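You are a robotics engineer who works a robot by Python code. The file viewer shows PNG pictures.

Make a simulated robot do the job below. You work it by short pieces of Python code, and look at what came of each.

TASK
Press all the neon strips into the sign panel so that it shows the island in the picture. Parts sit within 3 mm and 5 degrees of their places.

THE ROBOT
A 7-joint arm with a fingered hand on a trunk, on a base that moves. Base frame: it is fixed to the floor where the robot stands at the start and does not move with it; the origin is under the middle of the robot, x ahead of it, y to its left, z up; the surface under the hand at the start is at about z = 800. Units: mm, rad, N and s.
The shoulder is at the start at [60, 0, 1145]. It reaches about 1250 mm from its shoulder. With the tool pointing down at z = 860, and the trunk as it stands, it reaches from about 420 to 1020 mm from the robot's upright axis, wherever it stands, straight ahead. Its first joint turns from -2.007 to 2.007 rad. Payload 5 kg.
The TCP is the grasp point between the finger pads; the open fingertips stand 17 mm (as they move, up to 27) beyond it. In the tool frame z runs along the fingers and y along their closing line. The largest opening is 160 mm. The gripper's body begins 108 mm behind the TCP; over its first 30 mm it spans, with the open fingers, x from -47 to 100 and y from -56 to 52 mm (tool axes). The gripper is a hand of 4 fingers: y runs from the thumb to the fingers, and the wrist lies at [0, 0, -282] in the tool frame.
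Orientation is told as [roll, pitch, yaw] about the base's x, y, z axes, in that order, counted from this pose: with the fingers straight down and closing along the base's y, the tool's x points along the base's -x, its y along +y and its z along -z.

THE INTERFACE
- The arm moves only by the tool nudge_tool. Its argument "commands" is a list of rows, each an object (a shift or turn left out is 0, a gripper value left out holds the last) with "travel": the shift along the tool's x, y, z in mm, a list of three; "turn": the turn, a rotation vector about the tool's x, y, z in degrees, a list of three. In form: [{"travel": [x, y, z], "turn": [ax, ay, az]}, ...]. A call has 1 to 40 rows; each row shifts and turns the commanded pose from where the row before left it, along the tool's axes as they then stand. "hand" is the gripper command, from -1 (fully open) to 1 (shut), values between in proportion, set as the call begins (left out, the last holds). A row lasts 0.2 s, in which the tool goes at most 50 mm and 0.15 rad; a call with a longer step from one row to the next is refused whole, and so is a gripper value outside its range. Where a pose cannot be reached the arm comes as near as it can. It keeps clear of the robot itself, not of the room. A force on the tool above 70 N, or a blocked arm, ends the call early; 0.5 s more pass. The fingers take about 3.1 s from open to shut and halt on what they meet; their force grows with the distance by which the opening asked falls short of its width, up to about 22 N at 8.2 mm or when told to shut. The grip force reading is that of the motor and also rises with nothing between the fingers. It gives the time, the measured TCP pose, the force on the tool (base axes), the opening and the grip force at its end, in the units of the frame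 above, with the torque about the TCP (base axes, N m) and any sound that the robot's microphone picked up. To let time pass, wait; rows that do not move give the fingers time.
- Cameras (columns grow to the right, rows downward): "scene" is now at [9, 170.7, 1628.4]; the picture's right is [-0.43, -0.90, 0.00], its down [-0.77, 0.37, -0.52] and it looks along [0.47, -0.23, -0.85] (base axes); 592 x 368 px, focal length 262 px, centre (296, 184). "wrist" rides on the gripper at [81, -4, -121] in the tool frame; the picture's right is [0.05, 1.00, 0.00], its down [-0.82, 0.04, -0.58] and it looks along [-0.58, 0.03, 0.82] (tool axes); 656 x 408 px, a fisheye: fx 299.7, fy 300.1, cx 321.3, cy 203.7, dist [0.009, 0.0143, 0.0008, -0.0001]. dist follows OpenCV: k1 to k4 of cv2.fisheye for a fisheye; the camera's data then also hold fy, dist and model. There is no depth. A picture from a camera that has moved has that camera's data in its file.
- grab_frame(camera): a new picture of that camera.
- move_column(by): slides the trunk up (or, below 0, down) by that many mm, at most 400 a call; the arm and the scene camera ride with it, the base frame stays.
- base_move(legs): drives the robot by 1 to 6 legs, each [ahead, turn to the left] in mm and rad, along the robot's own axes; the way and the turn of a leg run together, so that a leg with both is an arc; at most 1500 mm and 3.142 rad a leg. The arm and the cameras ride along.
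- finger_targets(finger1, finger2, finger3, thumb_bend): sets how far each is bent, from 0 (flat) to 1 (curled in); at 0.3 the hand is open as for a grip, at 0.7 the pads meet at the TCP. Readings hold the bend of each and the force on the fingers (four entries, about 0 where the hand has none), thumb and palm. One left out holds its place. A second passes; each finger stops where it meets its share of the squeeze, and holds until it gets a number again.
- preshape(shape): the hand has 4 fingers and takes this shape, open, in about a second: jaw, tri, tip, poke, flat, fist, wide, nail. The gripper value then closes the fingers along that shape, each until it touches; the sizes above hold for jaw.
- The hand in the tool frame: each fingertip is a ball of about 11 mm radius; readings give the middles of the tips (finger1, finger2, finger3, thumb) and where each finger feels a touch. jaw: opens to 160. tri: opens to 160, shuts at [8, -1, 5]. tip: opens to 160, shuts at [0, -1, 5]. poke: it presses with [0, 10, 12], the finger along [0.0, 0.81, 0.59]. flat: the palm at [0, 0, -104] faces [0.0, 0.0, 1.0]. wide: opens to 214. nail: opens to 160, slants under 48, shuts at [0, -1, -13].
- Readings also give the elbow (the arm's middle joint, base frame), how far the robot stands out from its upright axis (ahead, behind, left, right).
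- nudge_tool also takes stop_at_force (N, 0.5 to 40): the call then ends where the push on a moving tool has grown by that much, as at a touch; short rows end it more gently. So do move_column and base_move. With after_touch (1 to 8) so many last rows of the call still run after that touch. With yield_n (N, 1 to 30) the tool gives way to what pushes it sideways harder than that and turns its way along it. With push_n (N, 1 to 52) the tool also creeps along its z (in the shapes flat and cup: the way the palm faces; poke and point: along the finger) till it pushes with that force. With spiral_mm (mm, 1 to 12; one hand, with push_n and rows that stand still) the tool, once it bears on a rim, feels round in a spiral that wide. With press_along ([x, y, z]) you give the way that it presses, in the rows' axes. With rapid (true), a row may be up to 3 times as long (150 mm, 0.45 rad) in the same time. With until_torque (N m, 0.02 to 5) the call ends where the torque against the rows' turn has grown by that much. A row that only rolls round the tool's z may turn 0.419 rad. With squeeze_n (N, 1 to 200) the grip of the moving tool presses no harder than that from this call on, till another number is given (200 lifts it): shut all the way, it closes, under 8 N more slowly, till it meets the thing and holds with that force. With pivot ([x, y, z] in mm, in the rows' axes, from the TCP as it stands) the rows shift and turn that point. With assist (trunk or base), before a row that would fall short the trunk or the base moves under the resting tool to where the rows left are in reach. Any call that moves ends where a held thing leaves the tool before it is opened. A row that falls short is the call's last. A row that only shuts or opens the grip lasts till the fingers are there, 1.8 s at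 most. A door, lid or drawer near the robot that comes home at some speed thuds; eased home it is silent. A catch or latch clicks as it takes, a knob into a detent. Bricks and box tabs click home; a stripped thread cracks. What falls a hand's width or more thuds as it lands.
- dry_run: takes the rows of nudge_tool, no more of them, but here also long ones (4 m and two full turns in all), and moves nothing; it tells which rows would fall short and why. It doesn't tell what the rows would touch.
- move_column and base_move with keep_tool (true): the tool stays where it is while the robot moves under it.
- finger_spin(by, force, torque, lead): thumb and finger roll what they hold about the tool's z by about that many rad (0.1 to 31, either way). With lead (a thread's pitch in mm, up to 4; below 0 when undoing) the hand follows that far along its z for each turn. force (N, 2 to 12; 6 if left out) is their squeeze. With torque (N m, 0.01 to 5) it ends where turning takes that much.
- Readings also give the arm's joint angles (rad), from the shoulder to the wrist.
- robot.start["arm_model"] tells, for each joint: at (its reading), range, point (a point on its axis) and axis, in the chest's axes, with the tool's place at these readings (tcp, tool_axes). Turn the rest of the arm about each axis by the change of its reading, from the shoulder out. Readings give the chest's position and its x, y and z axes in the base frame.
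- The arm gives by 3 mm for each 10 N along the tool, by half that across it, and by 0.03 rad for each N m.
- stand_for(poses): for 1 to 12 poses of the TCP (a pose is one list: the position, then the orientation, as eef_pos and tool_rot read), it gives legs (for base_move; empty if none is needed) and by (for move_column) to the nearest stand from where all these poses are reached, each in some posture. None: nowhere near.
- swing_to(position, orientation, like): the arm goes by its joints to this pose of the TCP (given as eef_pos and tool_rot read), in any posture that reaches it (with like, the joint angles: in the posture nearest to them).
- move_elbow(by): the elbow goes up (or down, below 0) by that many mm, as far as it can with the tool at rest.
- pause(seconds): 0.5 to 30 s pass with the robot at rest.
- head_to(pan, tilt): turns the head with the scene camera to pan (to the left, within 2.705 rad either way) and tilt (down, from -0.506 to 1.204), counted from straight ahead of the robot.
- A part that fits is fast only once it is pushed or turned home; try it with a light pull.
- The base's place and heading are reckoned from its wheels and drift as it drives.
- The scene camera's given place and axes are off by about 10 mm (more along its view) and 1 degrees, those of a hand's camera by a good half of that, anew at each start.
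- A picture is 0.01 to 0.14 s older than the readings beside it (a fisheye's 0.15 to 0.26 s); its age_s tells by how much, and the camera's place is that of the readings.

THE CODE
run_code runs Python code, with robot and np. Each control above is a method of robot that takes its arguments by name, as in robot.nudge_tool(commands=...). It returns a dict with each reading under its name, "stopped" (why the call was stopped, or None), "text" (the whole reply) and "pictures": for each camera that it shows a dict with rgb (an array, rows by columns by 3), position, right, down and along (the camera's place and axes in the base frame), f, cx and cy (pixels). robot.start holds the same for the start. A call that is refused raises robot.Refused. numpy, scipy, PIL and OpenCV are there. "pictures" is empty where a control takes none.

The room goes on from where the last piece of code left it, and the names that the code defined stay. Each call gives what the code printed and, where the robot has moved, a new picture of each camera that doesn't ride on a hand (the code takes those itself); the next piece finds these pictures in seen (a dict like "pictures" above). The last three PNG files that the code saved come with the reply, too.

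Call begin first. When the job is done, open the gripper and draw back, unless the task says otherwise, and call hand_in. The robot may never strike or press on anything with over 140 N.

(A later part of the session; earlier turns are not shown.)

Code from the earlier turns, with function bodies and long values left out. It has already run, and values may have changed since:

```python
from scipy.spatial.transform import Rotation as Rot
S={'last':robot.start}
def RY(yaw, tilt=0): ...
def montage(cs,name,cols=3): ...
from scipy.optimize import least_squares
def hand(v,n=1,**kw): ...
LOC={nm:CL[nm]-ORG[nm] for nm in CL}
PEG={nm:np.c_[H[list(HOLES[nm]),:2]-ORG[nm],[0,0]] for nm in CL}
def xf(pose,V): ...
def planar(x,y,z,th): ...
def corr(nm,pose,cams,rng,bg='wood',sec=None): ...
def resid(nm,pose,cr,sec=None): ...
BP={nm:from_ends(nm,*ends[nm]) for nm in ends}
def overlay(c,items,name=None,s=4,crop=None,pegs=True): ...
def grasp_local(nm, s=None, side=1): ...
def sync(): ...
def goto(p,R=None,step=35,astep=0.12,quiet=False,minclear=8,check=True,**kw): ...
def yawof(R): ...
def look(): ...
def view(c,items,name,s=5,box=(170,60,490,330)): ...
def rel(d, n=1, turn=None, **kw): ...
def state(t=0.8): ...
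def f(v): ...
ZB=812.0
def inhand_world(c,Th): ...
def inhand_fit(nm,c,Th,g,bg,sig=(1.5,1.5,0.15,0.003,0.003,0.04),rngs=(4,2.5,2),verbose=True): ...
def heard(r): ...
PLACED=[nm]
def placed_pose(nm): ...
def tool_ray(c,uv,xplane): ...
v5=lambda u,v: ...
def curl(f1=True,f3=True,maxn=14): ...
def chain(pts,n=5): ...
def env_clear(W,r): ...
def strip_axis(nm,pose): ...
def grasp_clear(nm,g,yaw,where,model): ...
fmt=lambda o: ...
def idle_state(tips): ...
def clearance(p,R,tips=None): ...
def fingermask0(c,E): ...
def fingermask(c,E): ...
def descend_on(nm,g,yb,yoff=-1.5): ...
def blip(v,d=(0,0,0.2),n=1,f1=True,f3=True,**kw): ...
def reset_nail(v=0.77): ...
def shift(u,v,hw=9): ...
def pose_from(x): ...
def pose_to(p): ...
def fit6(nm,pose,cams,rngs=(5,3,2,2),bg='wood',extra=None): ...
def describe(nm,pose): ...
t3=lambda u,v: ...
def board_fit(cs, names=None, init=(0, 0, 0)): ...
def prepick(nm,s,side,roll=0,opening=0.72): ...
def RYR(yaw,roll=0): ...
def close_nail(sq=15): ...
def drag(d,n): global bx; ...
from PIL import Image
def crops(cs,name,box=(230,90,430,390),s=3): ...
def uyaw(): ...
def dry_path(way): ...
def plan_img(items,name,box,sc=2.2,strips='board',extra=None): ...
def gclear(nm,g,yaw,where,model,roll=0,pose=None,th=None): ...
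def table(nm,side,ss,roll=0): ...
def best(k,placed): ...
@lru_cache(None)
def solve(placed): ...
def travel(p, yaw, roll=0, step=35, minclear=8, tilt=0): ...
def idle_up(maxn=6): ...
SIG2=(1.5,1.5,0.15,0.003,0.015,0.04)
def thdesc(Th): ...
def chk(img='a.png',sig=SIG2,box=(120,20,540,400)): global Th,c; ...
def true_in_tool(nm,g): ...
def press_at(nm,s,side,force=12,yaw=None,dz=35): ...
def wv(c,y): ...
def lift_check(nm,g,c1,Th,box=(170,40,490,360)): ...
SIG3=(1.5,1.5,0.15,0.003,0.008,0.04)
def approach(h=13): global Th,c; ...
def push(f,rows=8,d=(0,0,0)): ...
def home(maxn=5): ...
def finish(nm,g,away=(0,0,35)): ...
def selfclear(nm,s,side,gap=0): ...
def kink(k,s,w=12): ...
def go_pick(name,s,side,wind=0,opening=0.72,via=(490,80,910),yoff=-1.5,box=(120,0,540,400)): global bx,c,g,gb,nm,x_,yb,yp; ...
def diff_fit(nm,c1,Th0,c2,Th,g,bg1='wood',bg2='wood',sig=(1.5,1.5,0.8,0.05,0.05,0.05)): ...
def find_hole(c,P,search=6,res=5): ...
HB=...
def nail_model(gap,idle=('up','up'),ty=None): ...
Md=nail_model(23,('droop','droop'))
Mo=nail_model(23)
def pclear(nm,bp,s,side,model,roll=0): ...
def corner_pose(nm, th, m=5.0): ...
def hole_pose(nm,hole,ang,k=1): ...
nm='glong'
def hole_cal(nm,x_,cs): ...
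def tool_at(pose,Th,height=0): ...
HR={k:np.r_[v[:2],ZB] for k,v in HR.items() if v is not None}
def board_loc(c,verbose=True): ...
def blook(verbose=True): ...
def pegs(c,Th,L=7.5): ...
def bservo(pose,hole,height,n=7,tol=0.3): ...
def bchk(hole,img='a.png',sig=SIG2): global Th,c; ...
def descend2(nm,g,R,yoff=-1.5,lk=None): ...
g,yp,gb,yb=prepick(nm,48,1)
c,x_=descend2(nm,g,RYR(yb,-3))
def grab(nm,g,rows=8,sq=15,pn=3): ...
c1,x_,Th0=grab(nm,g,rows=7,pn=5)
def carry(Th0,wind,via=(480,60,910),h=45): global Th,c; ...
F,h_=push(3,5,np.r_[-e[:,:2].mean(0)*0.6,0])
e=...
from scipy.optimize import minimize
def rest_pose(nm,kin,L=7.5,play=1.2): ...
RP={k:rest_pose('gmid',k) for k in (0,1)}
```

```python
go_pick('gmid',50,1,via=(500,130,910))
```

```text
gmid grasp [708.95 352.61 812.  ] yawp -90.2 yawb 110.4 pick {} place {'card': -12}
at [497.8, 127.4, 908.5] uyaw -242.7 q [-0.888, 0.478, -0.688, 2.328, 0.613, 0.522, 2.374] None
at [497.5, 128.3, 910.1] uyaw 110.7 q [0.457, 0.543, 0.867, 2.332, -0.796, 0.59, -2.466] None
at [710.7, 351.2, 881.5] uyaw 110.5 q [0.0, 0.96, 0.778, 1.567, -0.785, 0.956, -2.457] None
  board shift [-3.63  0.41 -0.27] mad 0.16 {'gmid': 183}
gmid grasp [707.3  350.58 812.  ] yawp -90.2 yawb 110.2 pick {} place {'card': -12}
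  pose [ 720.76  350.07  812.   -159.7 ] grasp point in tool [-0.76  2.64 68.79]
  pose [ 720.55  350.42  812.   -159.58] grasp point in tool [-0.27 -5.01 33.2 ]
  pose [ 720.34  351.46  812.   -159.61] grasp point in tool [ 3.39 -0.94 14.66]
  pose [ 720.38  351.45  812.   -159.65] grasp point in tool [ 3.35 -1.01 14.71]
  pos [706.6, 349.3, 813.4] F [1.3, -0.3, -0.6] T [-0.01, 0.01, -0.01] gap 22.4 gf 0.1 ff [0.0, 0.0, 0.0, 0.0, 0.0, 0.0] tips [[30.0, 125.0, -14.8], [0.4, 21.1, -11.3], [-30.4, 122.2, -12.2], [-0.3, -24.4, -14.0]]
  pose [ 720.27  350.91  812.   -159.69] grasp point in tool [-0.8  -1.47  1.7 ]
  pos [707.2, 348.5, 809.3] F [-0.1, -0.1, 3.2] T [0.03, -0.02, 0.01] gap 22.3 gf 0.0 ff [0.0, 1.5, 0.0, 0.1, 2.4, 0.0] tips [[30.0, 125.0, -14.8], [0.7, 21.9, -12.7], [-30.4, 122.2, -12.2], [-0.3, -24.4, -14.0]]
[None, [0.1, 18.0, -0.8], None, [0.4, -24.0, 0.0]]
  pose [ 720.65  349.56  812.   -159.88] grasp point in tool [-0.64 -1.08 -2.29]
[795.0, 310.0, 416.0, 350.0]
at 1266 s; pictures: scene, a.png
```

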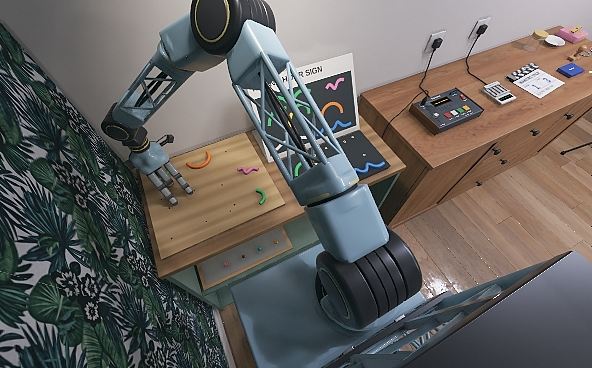

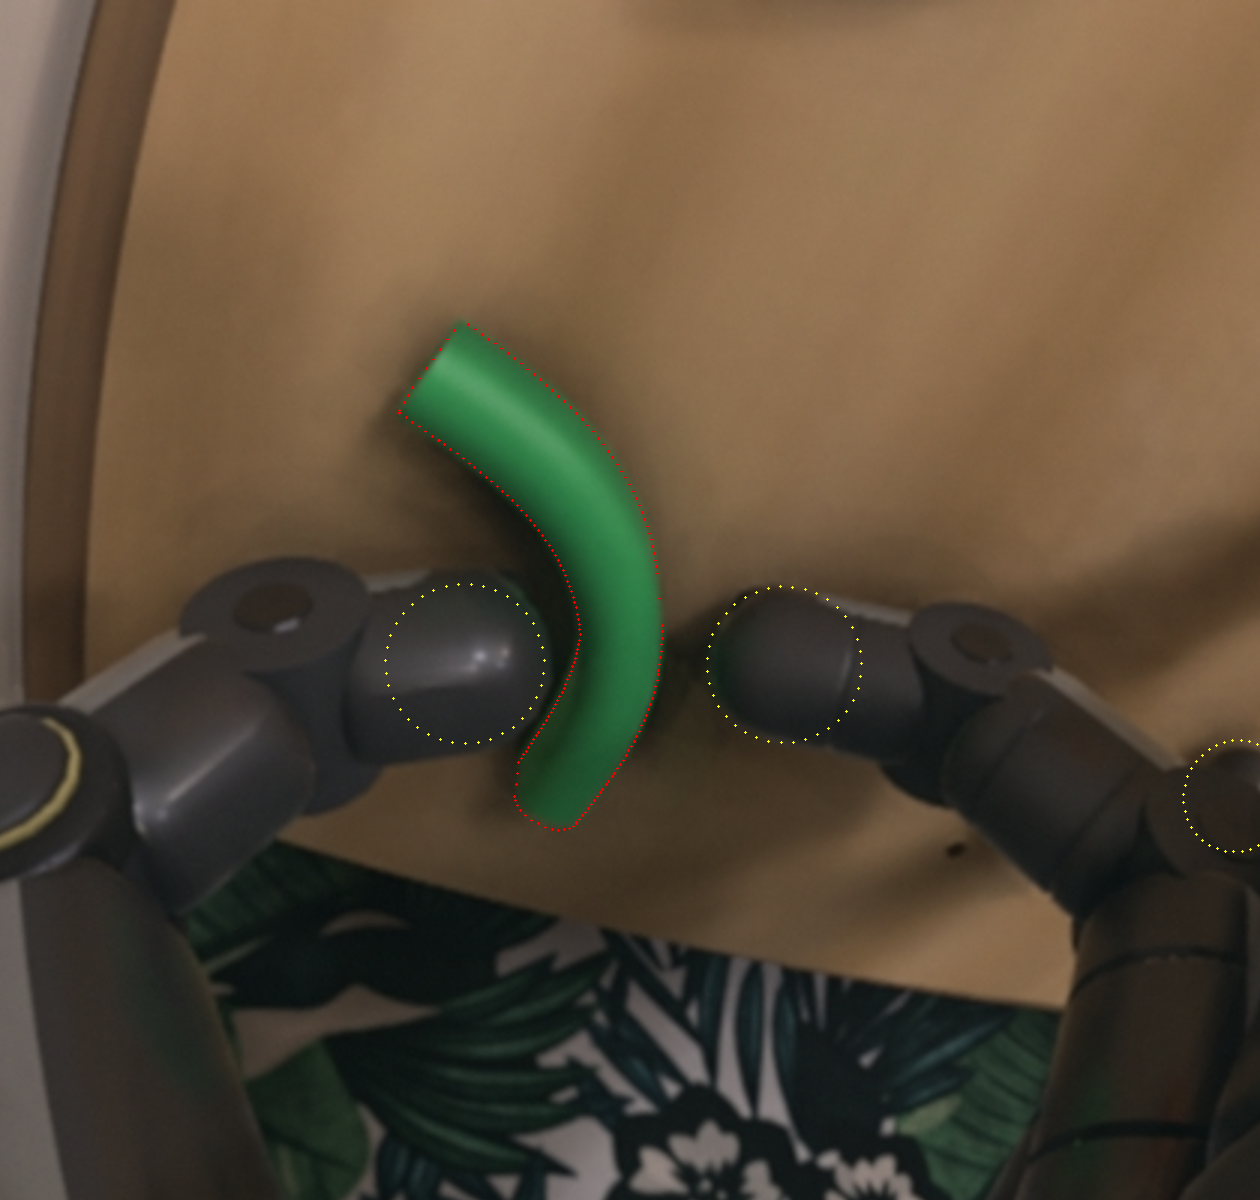

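```python
c0=c; x0_=x_.copy()
c1,x_,Th0=grab(nm,g,rows=7,pn=4); print(S['last'].get('touch'))
Th=lift_check(nm,g,c1,Th0,box=(170,40,490,360))
c2=S['c']; xg=(x_+x0_)/2
sync(); rel([-30,-20,5],3); c3=look(); rel([0,-25,25],3); c4=look()
hole_cal(nm,xg,[c2,c3,c4])
```

```text
closed: gap 5.0 ff [3.9, 9.0, 4.0, 0.0, 13.3, 0.0] tips [[29.8, 113.5, -6.0], [-0.4, 10.3, -12.4], [-30.0, 113.9, -6.0], [0.2, -17.3, -14.8]] F [0.1, 0.1, 6.5] None
  pose [ 719.35  350.62  812.   -159.46] grasp point in tool [-1.1  -1.39 -0.88]
[[30.0, 111.9, 2.8], [-0.8, 3.4, -10.2], [-29.9, 112.2, 3.5], [-1.1, -7.7, -7.3]]
None [1.2, -0.1, -0.8] [0.1, 11.5, 0.0, 0.1, 11.9, 0.1]
idle 0 [0.0, 0.74, 0.0, 0.59] [[29.4, 126.0, -16.3], [-0.4, 10.3, -12.4], [-30.1, 127.6, -17.4], [0.2, -17.3, -14.8]] [0.1, 11.5, 0.0, 0.0, 11.9, 0.0] 11.6
  in hand: n 129 mad 0.23 shift [0.46 0.15 0.01] turn [ 0.01 -0.15  0.42] grow 0.08
  strip up in tool [ 0.   -0.03  1.  ] g [-0.66 -1.25 -0.86]
  peg 0 hole-model (strip frame) [[-0.69, 0.7], [-1.06, -0.3]] d [5.9 5.9]
at 1276 s; pictures: scene, a.png, b.png
```

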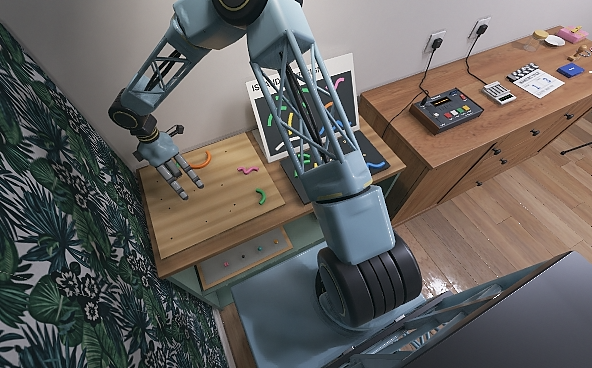

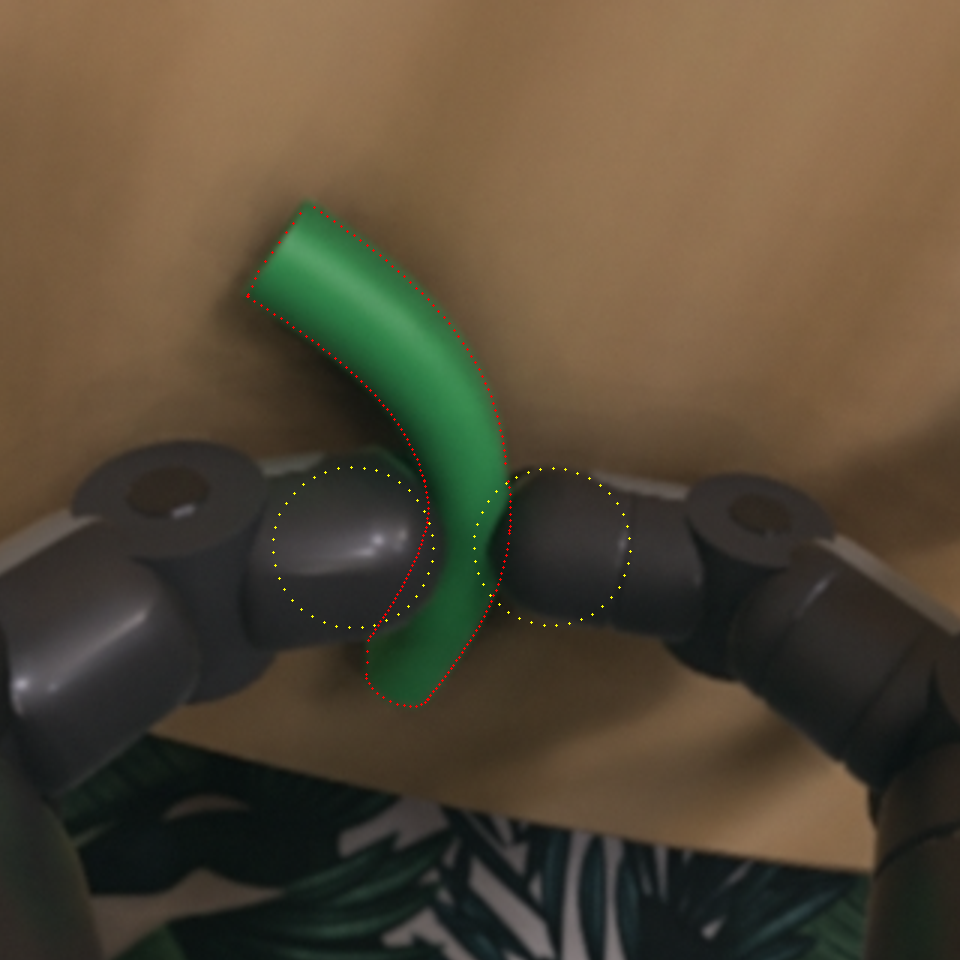

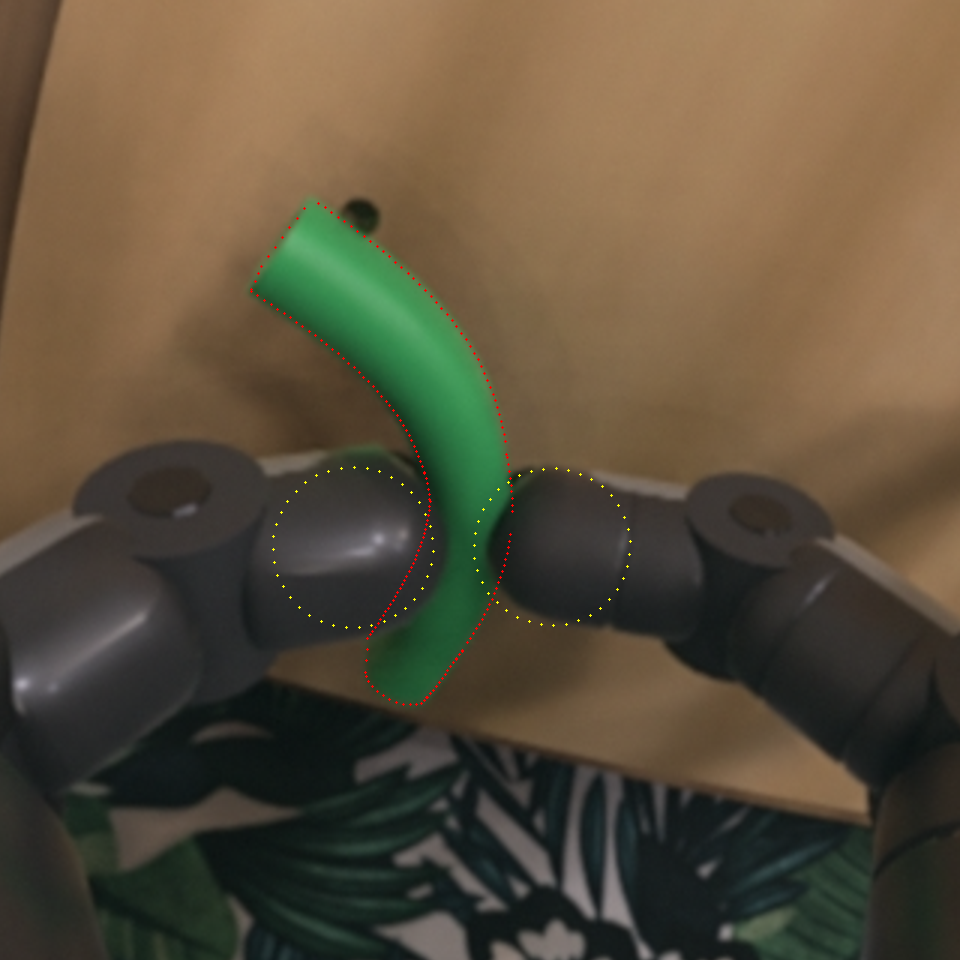

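```python
def tilt_pose(nm,hole,ang,pitch,roll,hroot):
    bp=hole_pose(nm,hole[:2],ang); R0_=planar(*bp)[0]; d=np.array([np.cos(np.radians(ang)),np.sin(np.radians(ang)),0]); side=np.cross(d,[0,0,1.])
    R=Rot.from_rotvec(np.radians(pitch)*side).as_matrix()@Rot.from_rotvec(np.radians(roll)*d).as_matrix()@R0_
    mid=PEG[nm][1]-[0,0,4.5]; t=np.r_[hole[:2],ZB+hroot-4.5]-R@mid
    return R,t
HR['gs_big']; SP=tilt_pose(nm,HR['gs_big'],90,6.0,2.0,1.0); describe(nm,SP)
p,R=tool_at(SP,Th,0); print(p,yawof(R),R[:,2])
M=nail_model(22)[:, :]; W=M[:,:3]@R.T+p; print('lowest of hand',np.sort(W[:,2]-M[:,3]-ZB)[:6], 'idle',(np.array([[30,126,-16],[-30,127,-17]])@R.T+p).round(1))
sync(); rel([-20,-10,40],3)
travel([520,190,905],110,step=25); travel([500,180,905],yawof(R),step=25)
goto(p+[0,0,45],R,step=12); print(S['last']['joint angles'])
c=look(); Th=inhand_fit(nm,c,Th,g,'wood',sig=SIG3); thdesc(Th)
print({k:find_hole(c,P,search=4) for k,P in HB.items()})
view(c,[(nm,inhand_world(c,Th))],'a.png',s=2,box=(0,0,656,408))
```

```text
up [ 0.03 -0.1   0.99] tilt 6.3 minz 811.9 at ring (np.int64(84), np.int64(24))
  peg roots [[490.7, 213.3, 819.3], [490.7, 153.2, 813.0]] tips [[490.4, 214.1, 811.8], [490.4, 154.0, 805.5]]
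[503.15 176.18 814.12] -100.96414431415586 [-0.01  0.1  -1.  ]
lowest of hand [0.57 2.74 4.02 4.16 4.63 5.29] idle [[632.7 180.  829.8]
 [622.2 121.1 825. ]]
at [517.1, 185.8, 903.4] uyaw 110.0 q [0.309, 0.59, 0.822, 2.25, -0.791, 0.611, -2.377] None
at [500.1, 176.8, 904.0] uyaw -100.9 q [-0.457, 0.414, -0.087, 2.293, 0.089, 0.433, 0.487] None
t 1288.0 pos [504.5, 175.0, 860.0] rot [-0.025, 0.096, -1.763] F [0.3, 0.0, -0.4] T [0.02, -0.01, 0.01] gap 131.4 gf 11.8 stop None {}
[-0.258, 0.503, 0.068, 2.309, 0.206, 0.309, 0.312]
  in hand: n 115 mad 0.30 shift [-0.08 -0.16  0.05] turn [-0.    0.23  0.44] grow -0.28
  strip up in tool [ 0.   -0.03  1.  ] g [-0.71 -1.4  -0.82]
{'gs_small': array([473.7 , 175.27,   4.12]), 'gs_big': None, 'bl_small': array([472.07, 259.62,   4.25]), 'bl_big': None, 'wh_big': array([587.88, 167.73,   5.61]), 'wh_small': None, 'ye_big': None, 'ye_small': None}
at 1288 s; pictures: scene, a.png
```

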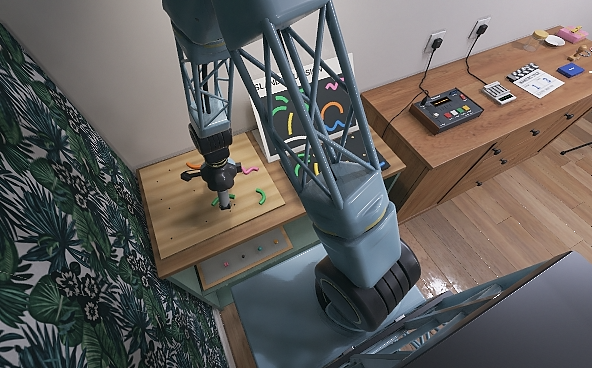

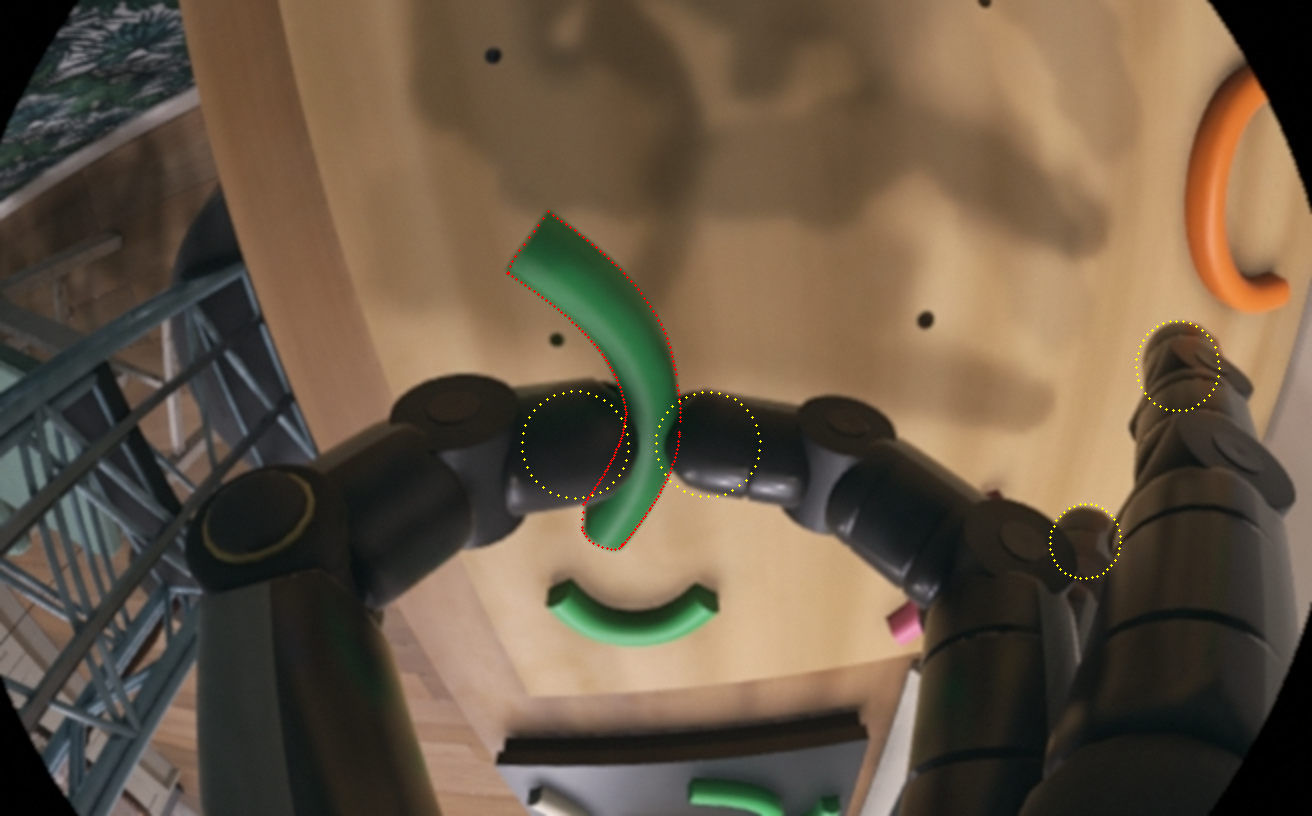

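```python
c=board_loc(c); f=find_hole(c,HB['wh_big'],search=4); HR['wh_big']=np.r_[f[:2],ZB]
SP=tilt_pose(nm,HR['gs_big'],90,6.0,0.5,1.0); TIP=xf(SP,PEG[nm][1]-[0,0,7.5]); print(TIP)
p,R=tool_at(SP,Th,20); goto(p,R,step=10)
c=blook(); Th=inhand_fit(nm,c,Th,g,'wood',sig=SIG3); thdesc(Th)
tgt=np.r_[HR['gs_big'][:2],ZB]
p,R=tool_at(SP,Th,10); p=p+np.r_[tgt[:2]-TIP[:2],0]
for i in range(6):
    goto(p,R,quiet=True); c=blook(); W=pegs(c,Th); e=W[1]-tgt; print('  ',i,e,W[0])
    if np.hypot(*e[:2])<0.5: break
F,h_=push(3,7); W=bchk(tgt)
```

```text
holes ['gs_small', 'bl_small'] rms 0.06 corr [-0.24  0.03  0.55]
[490.52 154.   805.52]
t 1289.5 pos [502.1, 175.0, 833.5] rot [0.001, 0.09, -1.761] F [0.1, 0.4, 0.2] T [-0.04, -0.03, 0.03] gap 131.4 gf 11.4 stop None {}
  holes ['wh_big'] rms 0.01 corr [ 0.17 -0.03  0.11]
  in hand: n 124 mad 0.23 shift [ 0.06 -0.14  0.03] turn [-0.02 -0.09  0.25] grow 0.23
  strip up in tool [ 0.   -0.03  1.  ] g [-0.66 -1.54 -0.78]
  holes ['bl_small', 'wh_big'] rms 0.10 corr [ 0.49  0.22 -0.05]
   0 [-0.18  1.1   4.55] [490.27 214.86 822.89]
  holes ['wh_big'] rms 0.03 corr [ 0.09  0.5  -0.22]
   1 [-0.17  0.18  3.98] [490.38 213.92 822.53]
  pos [503.1, 177.0, 818.6] F [-0.7, -0.2, -0.2] T [0.01, -0.02, 0.04] gap 131.4 gf 11.4 ff [0.0, 11.4, 0.1, 0.0, 11.4, 0.0] tips [[29.4, 126.0, -16.3], [-0.4, 10.3, -12.4], [-30.1, 127.6, -17.4], [0.2, -17.3, -14.8]]
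  push 3 None mean [0.12, -0.12, -0.32] []
  holes ['wh_big'] rms 0.03 corr [ 0.27 -0.43  0.43]
  in hand: n 124 mad 0.25 shift [-0.05  0.11  0.05] turn [-0.05 -0.11 -0.26] grow 0.41
  strip up in tool [ 0.   -0.03  1.  ] g [-0.72 -1.42 -0.74]
  small tip err [ 0.23  0.36 -2.5 ] big tip [490.49 214.11 815.94] tcp [503.42 176.26 818.55]
at 1295 s; pictures: scene, a.png
```

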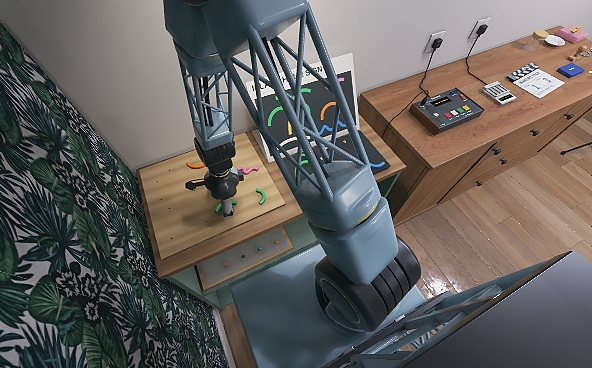

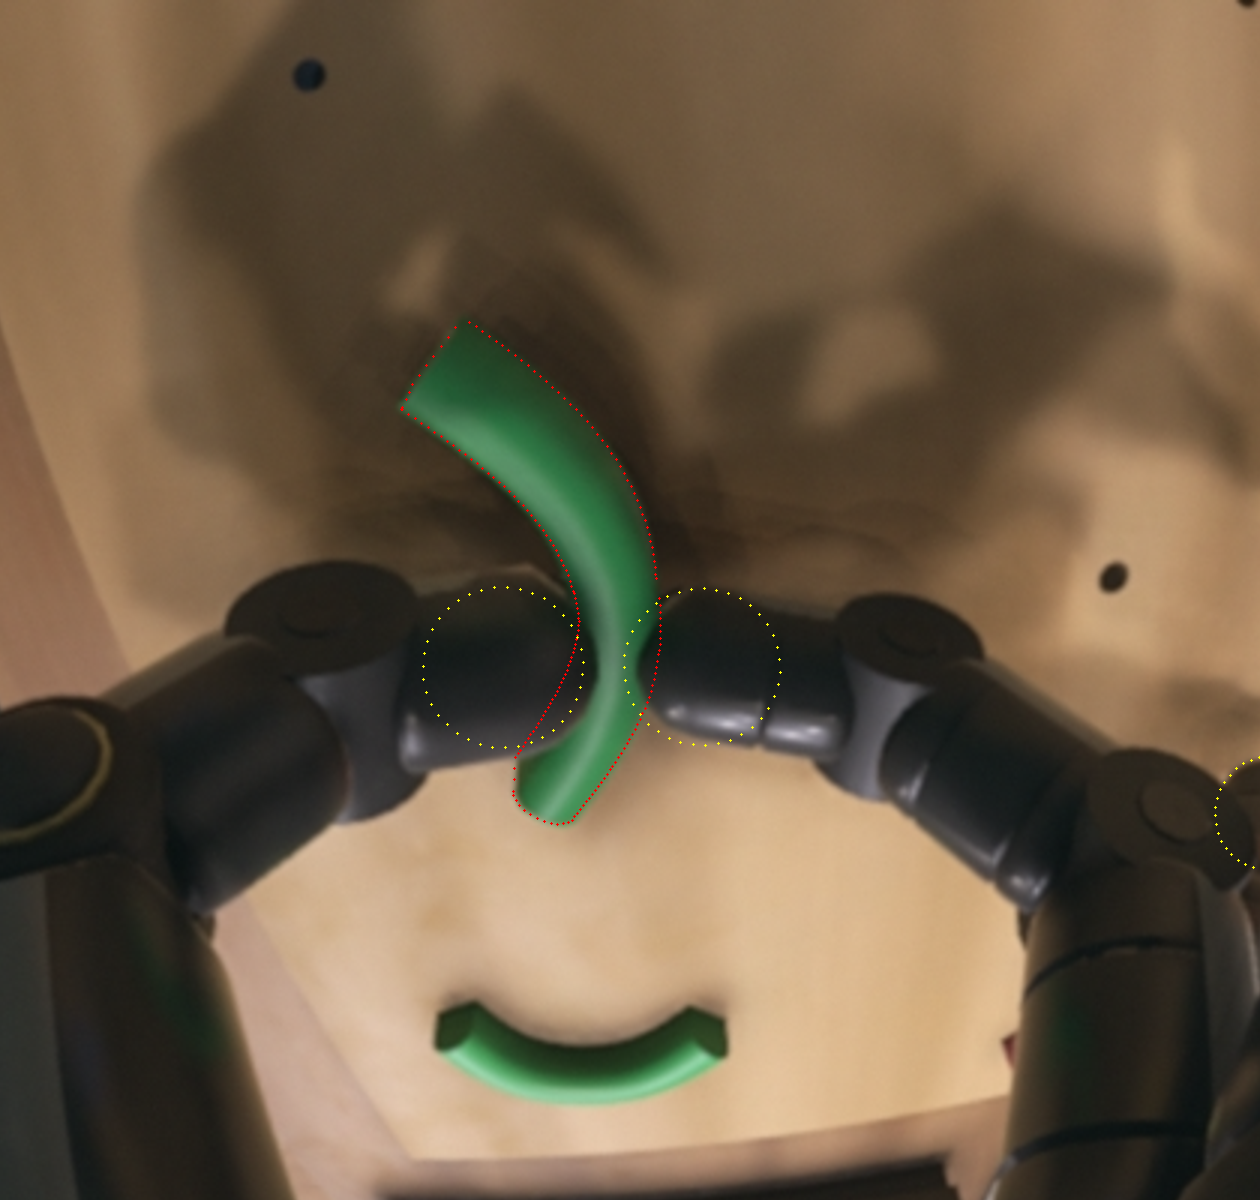

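```python
F,h_=push(2,9,(0,-0.3,0)); W=bchk(tgt); print(S['last'].get('touch'))
```

```text
pos [503.5, 177.2, 814.9] F [-1.1, 0.4, 2.8] T [0.03, 0.03, 0.0] gap 131.3 gf 13.1 ff [0.0, 12.7, 0.0, 0.1, 13.3, 0.0] tips [[29.4, 126.0, -16.3], [-0.4, 10.3, -12.4], [-30.1, 127.6, -17.4], [0.2, -17.3, -14.8]]
  push 2 None mean [0.11, -0.21, 2.61] []
  holes ['wh_big'] rms 0.01 corr [ 0.2  -0.04  0.16]
  in hand: n 126 mad 0.27 shift [-0.67  0.33  0.05] turn [-0.02  1.34 -0.17] grow 0.47
  strip up in tool [ 0.02 -0.03  1.  ] g [-1.21 -1.09 -0.69]
  small tip err [ 0.84  0.41 -6.77] big tip [490.92 213.99 813.08] tcp [503.69 176.63 814.94]
[None, [-2.0, 3.9, -7.7], None, [-2.5, -7.1, -7.5]]
at 1299 s; pictures: scene, a.png
```

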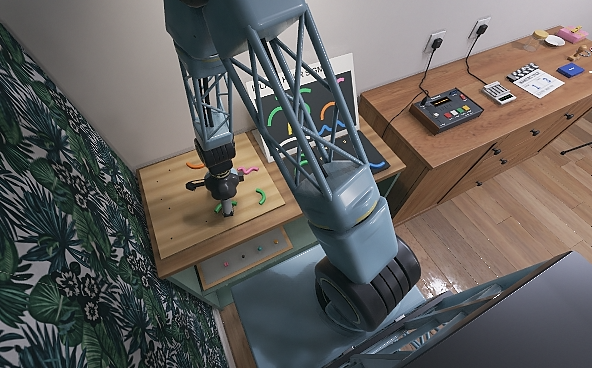

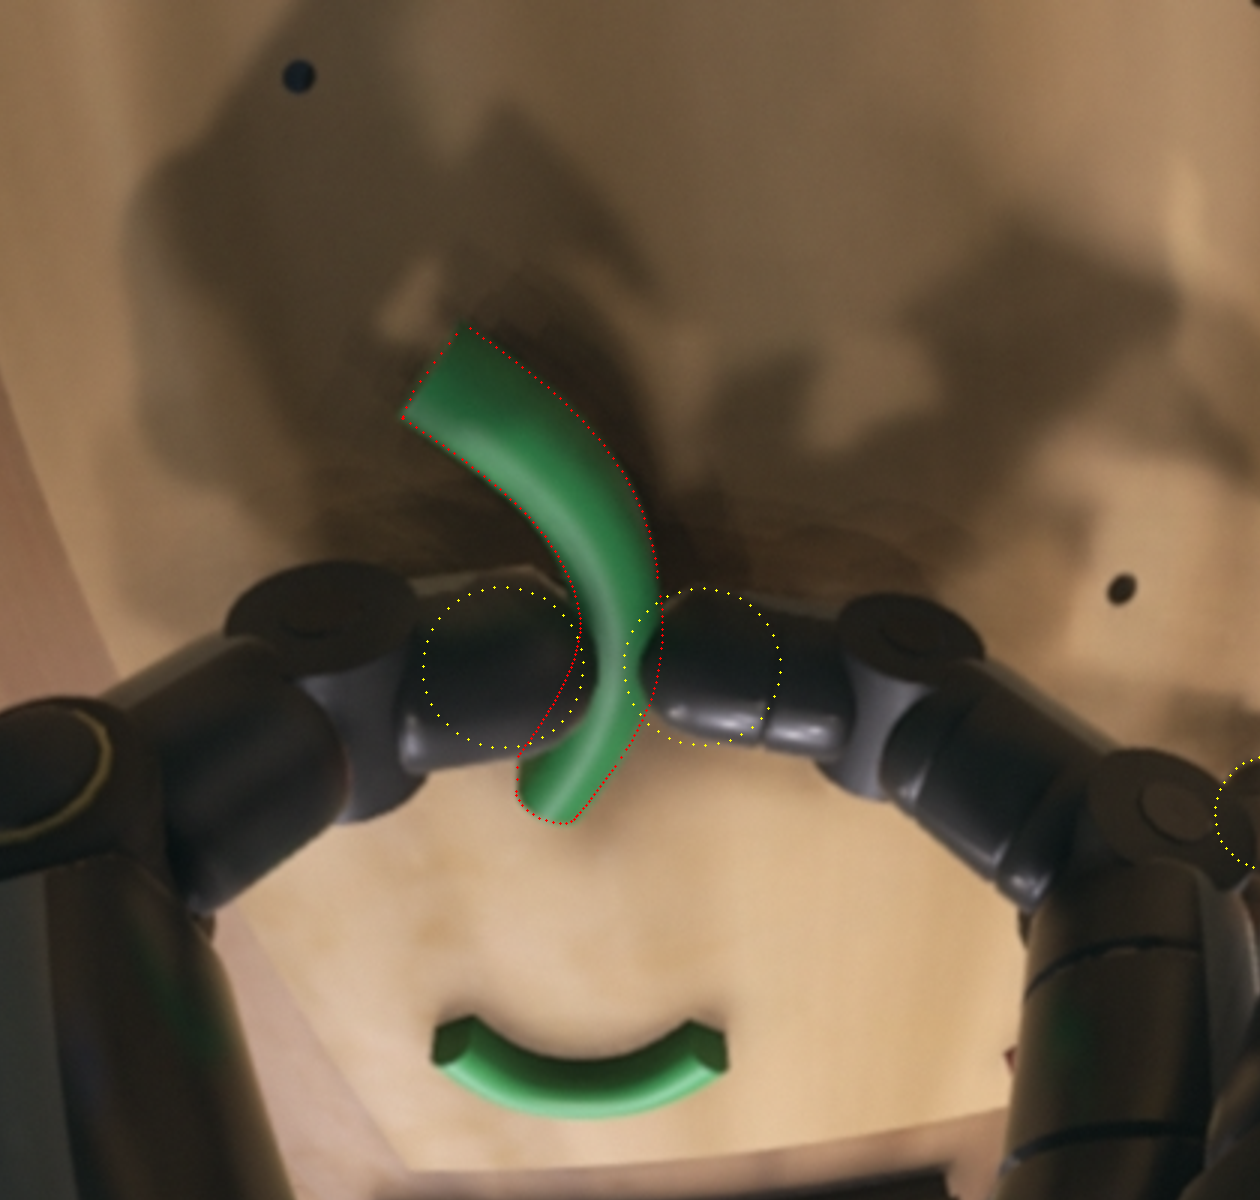

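```python
P0=inhand_world(c,Th)
r=hand(0.84,squeeze_n=15); r=state(0.6); ca=look(); r=hand(0.72); r=state(0.8); cb=blook()
crops([c,ca,cb],'a.png',box=(220,80,420,310),s=2)
sync(); rel([0,0,22],4); V=[cb,blook()]
rel([0,0,25],3)
for p,y in (([500,175,865],-100),([495,190,860],-20),([495,200,860],60),([495,200,860],125),([490,185,860],-170)):
    travel([p[0],p[1],885],y); goto(p,RY(y),quiet=True); V.append(blook())
Rr,hz=RP[1]; Rg=planar(*hole_pose(nm,tgt[:2],90))[0]@Rr; P1=(Rg,np.r_[tgt[:2],ZB+1.4]-Rg@PEG[nm][1]+[0.5,-0.5,0]); describe(nm,P1)
PF=fit6(nm,P1,V[2:]); describe(nm,PF)
montage([dict(rgb=np.asarray(overlay(c_,[(nm,PF)],None,s=3).crop((650,100,650+656,100+816)).resize((328,408)).crop((0,0,656,408)))) for c_ in V[1:]],'b.png',cols=2) if False else None
ims=[overlay(c_,[(nm,PF)],None,s=4,crop=15) for c_ in V[1:]]
M=Image.new('RGB',(1500,1100)); 
for i,im in enumerate(ims): im.thumbnail((500,550)); M.paste(im,(i%3*500,i//3*550))
M.save('b.png')
```

```text
pos [504.5, 177.3, 813.9] F [0.1, -0.2, -0.3] T [0.0, 0.02, 0.04] gap 13.0 gf 0.1 ff [0.0, 0.0, 0.0, 0.0, 0.1, 0.1] tips [[30.3, 124.8, -15.2], [-0.5, 16.4, -11.9], [-30.2, 125.5, -14.8], [0.2, -19.2, -14.1]]
  pos [504.6, 177.3, 813.9] F [-0.4, -0.3, -0.8] T [0.0, 0.0, -0.03] gap 22.0 gf 0.0 ff [0.1, 0.1, 0.0, 0.0, 0.0, 0.0] tips [[30.3, 124.8, -15.2], [-0.2, 20.8, -12.7], [-30.2, 125.5, -14.8], [0.3, -23.8, -14.1]]
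  holes ['wh_big'] rms 0.02 corr [0.34 0.08 0.17]
  holes ['bl_small', 'wh_big'] rms 0.01 corr [-0.09 -0.28  0.02]
at [500.2, 176.0, 882.8] uyaw -100.2 q [-0.429, 0.452, -0.054, 2.3, 0.058, 0.386, 0.503] None
  holes ['gs_small', 'wh_big'] rms 0.06 corr [ 1.01 -0.24  0.07]
at [495.7, 190.8, 885.4] uyaw -20.0 q [-0.141, 0.471, 0.312, 2.29, -0.353, 0.424, -0.478] None
  holes ['gs_small', 'bl_small', 'bl_big', 'wh_big'] rms 0.17 corr [-0.41 -0.81 -0.73]
at [496.0, 199.2, 884.2] uyaw 60.3 q [0.148, 0.555, 0.668, 2.288, -0.728, 0.506, -1.522] None
  holes ['gs_small', 'bl_big', 'wh_big'] rms 0.11 corr [ 1.38 -1.82  0.75]
at [494.6, 200.6, 884.2] uyaw 125.0 q [0.339, 0.672, 0.92, 2.283, -0.96, 0.649, -2.442] None
  holes ['gs_small'] rms 0.06 corr [ 0.31 -1.3  -0.35]
at [488.7, 184.6, 887.8] uyaw -170.1 q [-0.724, 0.466, -0.361, 2.311, 0.398, 0.421, 1.429] None
  holes ['gs_small', 'bl_small', 'bl_big'] rms 0.05 corr [ 0.76 -0.86 -0.43]
  up [ 0.19 -0.1   0.98] tilt 12.2 minz 812.0 at ring (np.int64(62), np.int64(24))
  peg roots [[491.6, 213.3, 819.3], [491.0, 153.2, 813.4]] tips [[490.2, 214.0, 812.0], [489.6, 153.9, 806.1]]
  fit6 n [177, 184, 189, 193, 189] mad 0.35
  up [ 0.21 -0.1   0.97] tilt 13.2 minz 812.6 at ring (np.int64(63), np.int64(24))
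  peg roots [[490.4, 214.3, 820.6], [491.7, 154.3, 814.2]] tips [[488.8, 215.1, 813.3], [490.2, 155.0, 806.9]]
at 1331 s; pictures: scene, a.png, b.png
```

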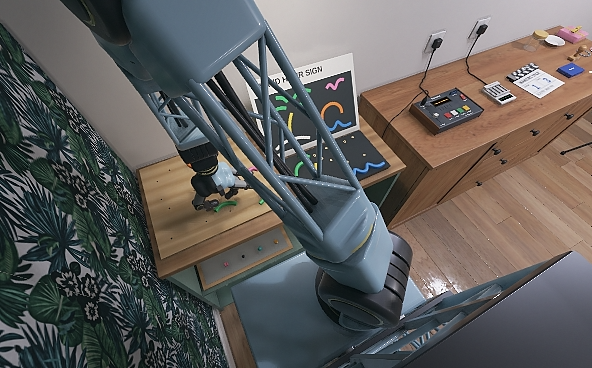

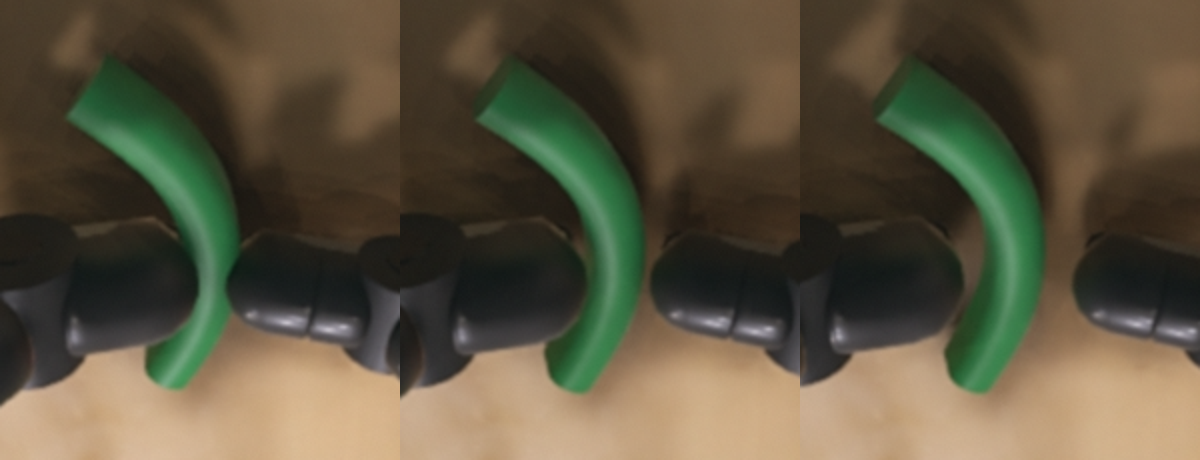

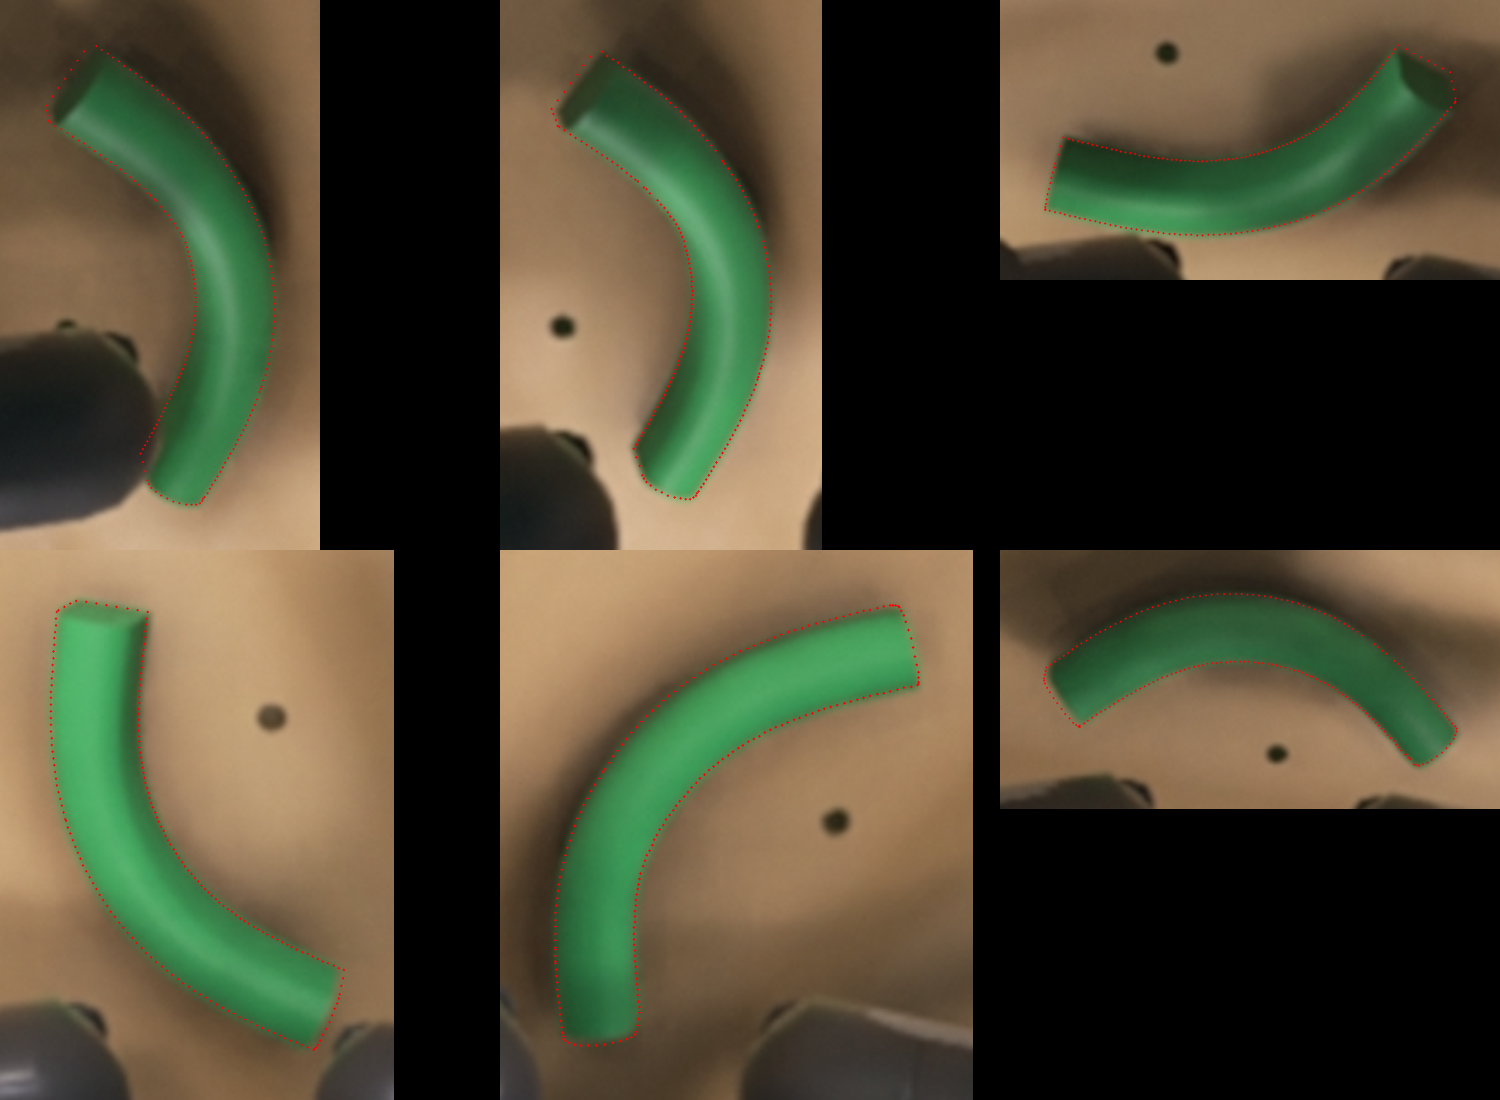

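```python
PF=(PF[0],PF[1]-[0,0,0.6])
def fit_tilted(nm,pose,c,verbose=True):
    x=np.zeros(3); piv=pose[1].copy()
    def mk(x): Rz=planar(0,0,0,x[2])[0]; return Rz@pose[0],piv+[x[0],x[1],0]
    for rng in (4,2.5,2):
        cr=corr(nm,mk(x),[c],rng); x=least_squares(lambda v:resid(nm,mk(v),cr),x,loss='cauchy',f_scale=0.5).x
    gt=c['R'].T@(xf(mk(x),np.r_[g,0])-c['p'])
    if verbose: print('  shift',x,'grasp point in tool',gt,'rot err',np.degrees(Rot.from_matrix(c['R'].T@RG).as_rotvec()))
    return mk(x),gt
g,yp=grasp_local(nm,23,-1); RG=PF[0]@RYR(yp,-1); GT=np.array([0,-1.5,-1.6])
pG=xf(PF,np.r_[g,0])-RG@GT; print(pG,yawof(RG),RG[:,2])
W=Mo[:,:3]@RG.T+pG; print('lowest of hand',np.sort(W[:,2]-Mo[:,3]-ZB)[:6])
sync(); rel([0,0,35],2); travel([500,200,895],yawof(RG)); reset_nail(0.72)
goto(pG-RG[:,2]*50,RG,step=12); print(S['last']['joint angles'])
for d in (30,16):
    c=look(); P_,gt=fit_tilted(nm,PF,c); goto(xf(P_,np.r_[g,0])-RG@GT-RG[:,2]*d,RG,quiet=True,step=10)
for i in range(3):
    c=look(); P_,gt=fit_tilted(nm,PF,c)
    if abs(gt[1]-GT[1])<1.5: break
    goto(xf(P_,np.r_[g,0])-RG@GT-RG[:,2]*16,RG,quiet=True)
goto(xf(P_,np.r_[g,0])-RG@GT-RG[:,2]*2,RG,quiet=True,step=5)
c=look(); P_,gt=fit_tilted(nm,PF,c); state(0.5)
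view(c,[(nm,P_)],'a.png',s=3,box=(120,0,540,400))
```

```text
[496.68 202.73 815.85] 119.22940039805877 [-0.22  0.09 -0.97]
lowest of hand [1.18 1.56 1.94 2.31 2.69 2.69]
at [502.1, 198.8, 891.6] uyaw 119.1 q [0.328, 0.644, 0.892, 2.269, -0.901, 0.639, -2.405] None
t 1351.5 pos [508.1, 199.7, 861.5] rot [0.153, -0.184, 2.052] F [-0.1, 1.4, 0.7] T [-0.01, -0.05, 0.0] gap 22.1 gf 0.2 stop None {}
[0.433, 0.855, 0.951, 2.136, -0.747, 0.775, -2.627]
  shift [-1.08  1.67 -0.74] grasp point in tool [-2.25  0.54 46.57] rot err [-0.14 -0.06 -0.05]
  shift [-0.39  0.99 -1.17] grasp point in tool [-0.31 -2.13 28.98] rot err [-0.14 -0.05 -0.11]
  shift [-1.99  1.57 -1.27] grasp point in tool [-0.15 -1.02 16.04] rot err [0.24 0.27 0.45]
  shift [-0.82  1.52 -0.81] grasp point in tool [-0.62 -0.79 -2.  ] rot err [ 0.23 -0.31 -0.24]
  pos [497.2, 203.3, 815.8] F [0.0, 0.1, 0.6] T [0.01, 0.0, 0.03] gap 22.1 gf 0.0 ff [0.1, 0.0, 0.0, 0.0, 0.0, 0.1] tips [[30.3, 122.0, -13.1], [-0.5, 21.9, -11.8], [-30.2, 125.5, -14.8], [-0.3, -23.9, -13.5]]
at 1357 s; pictures: scene, a.png
```

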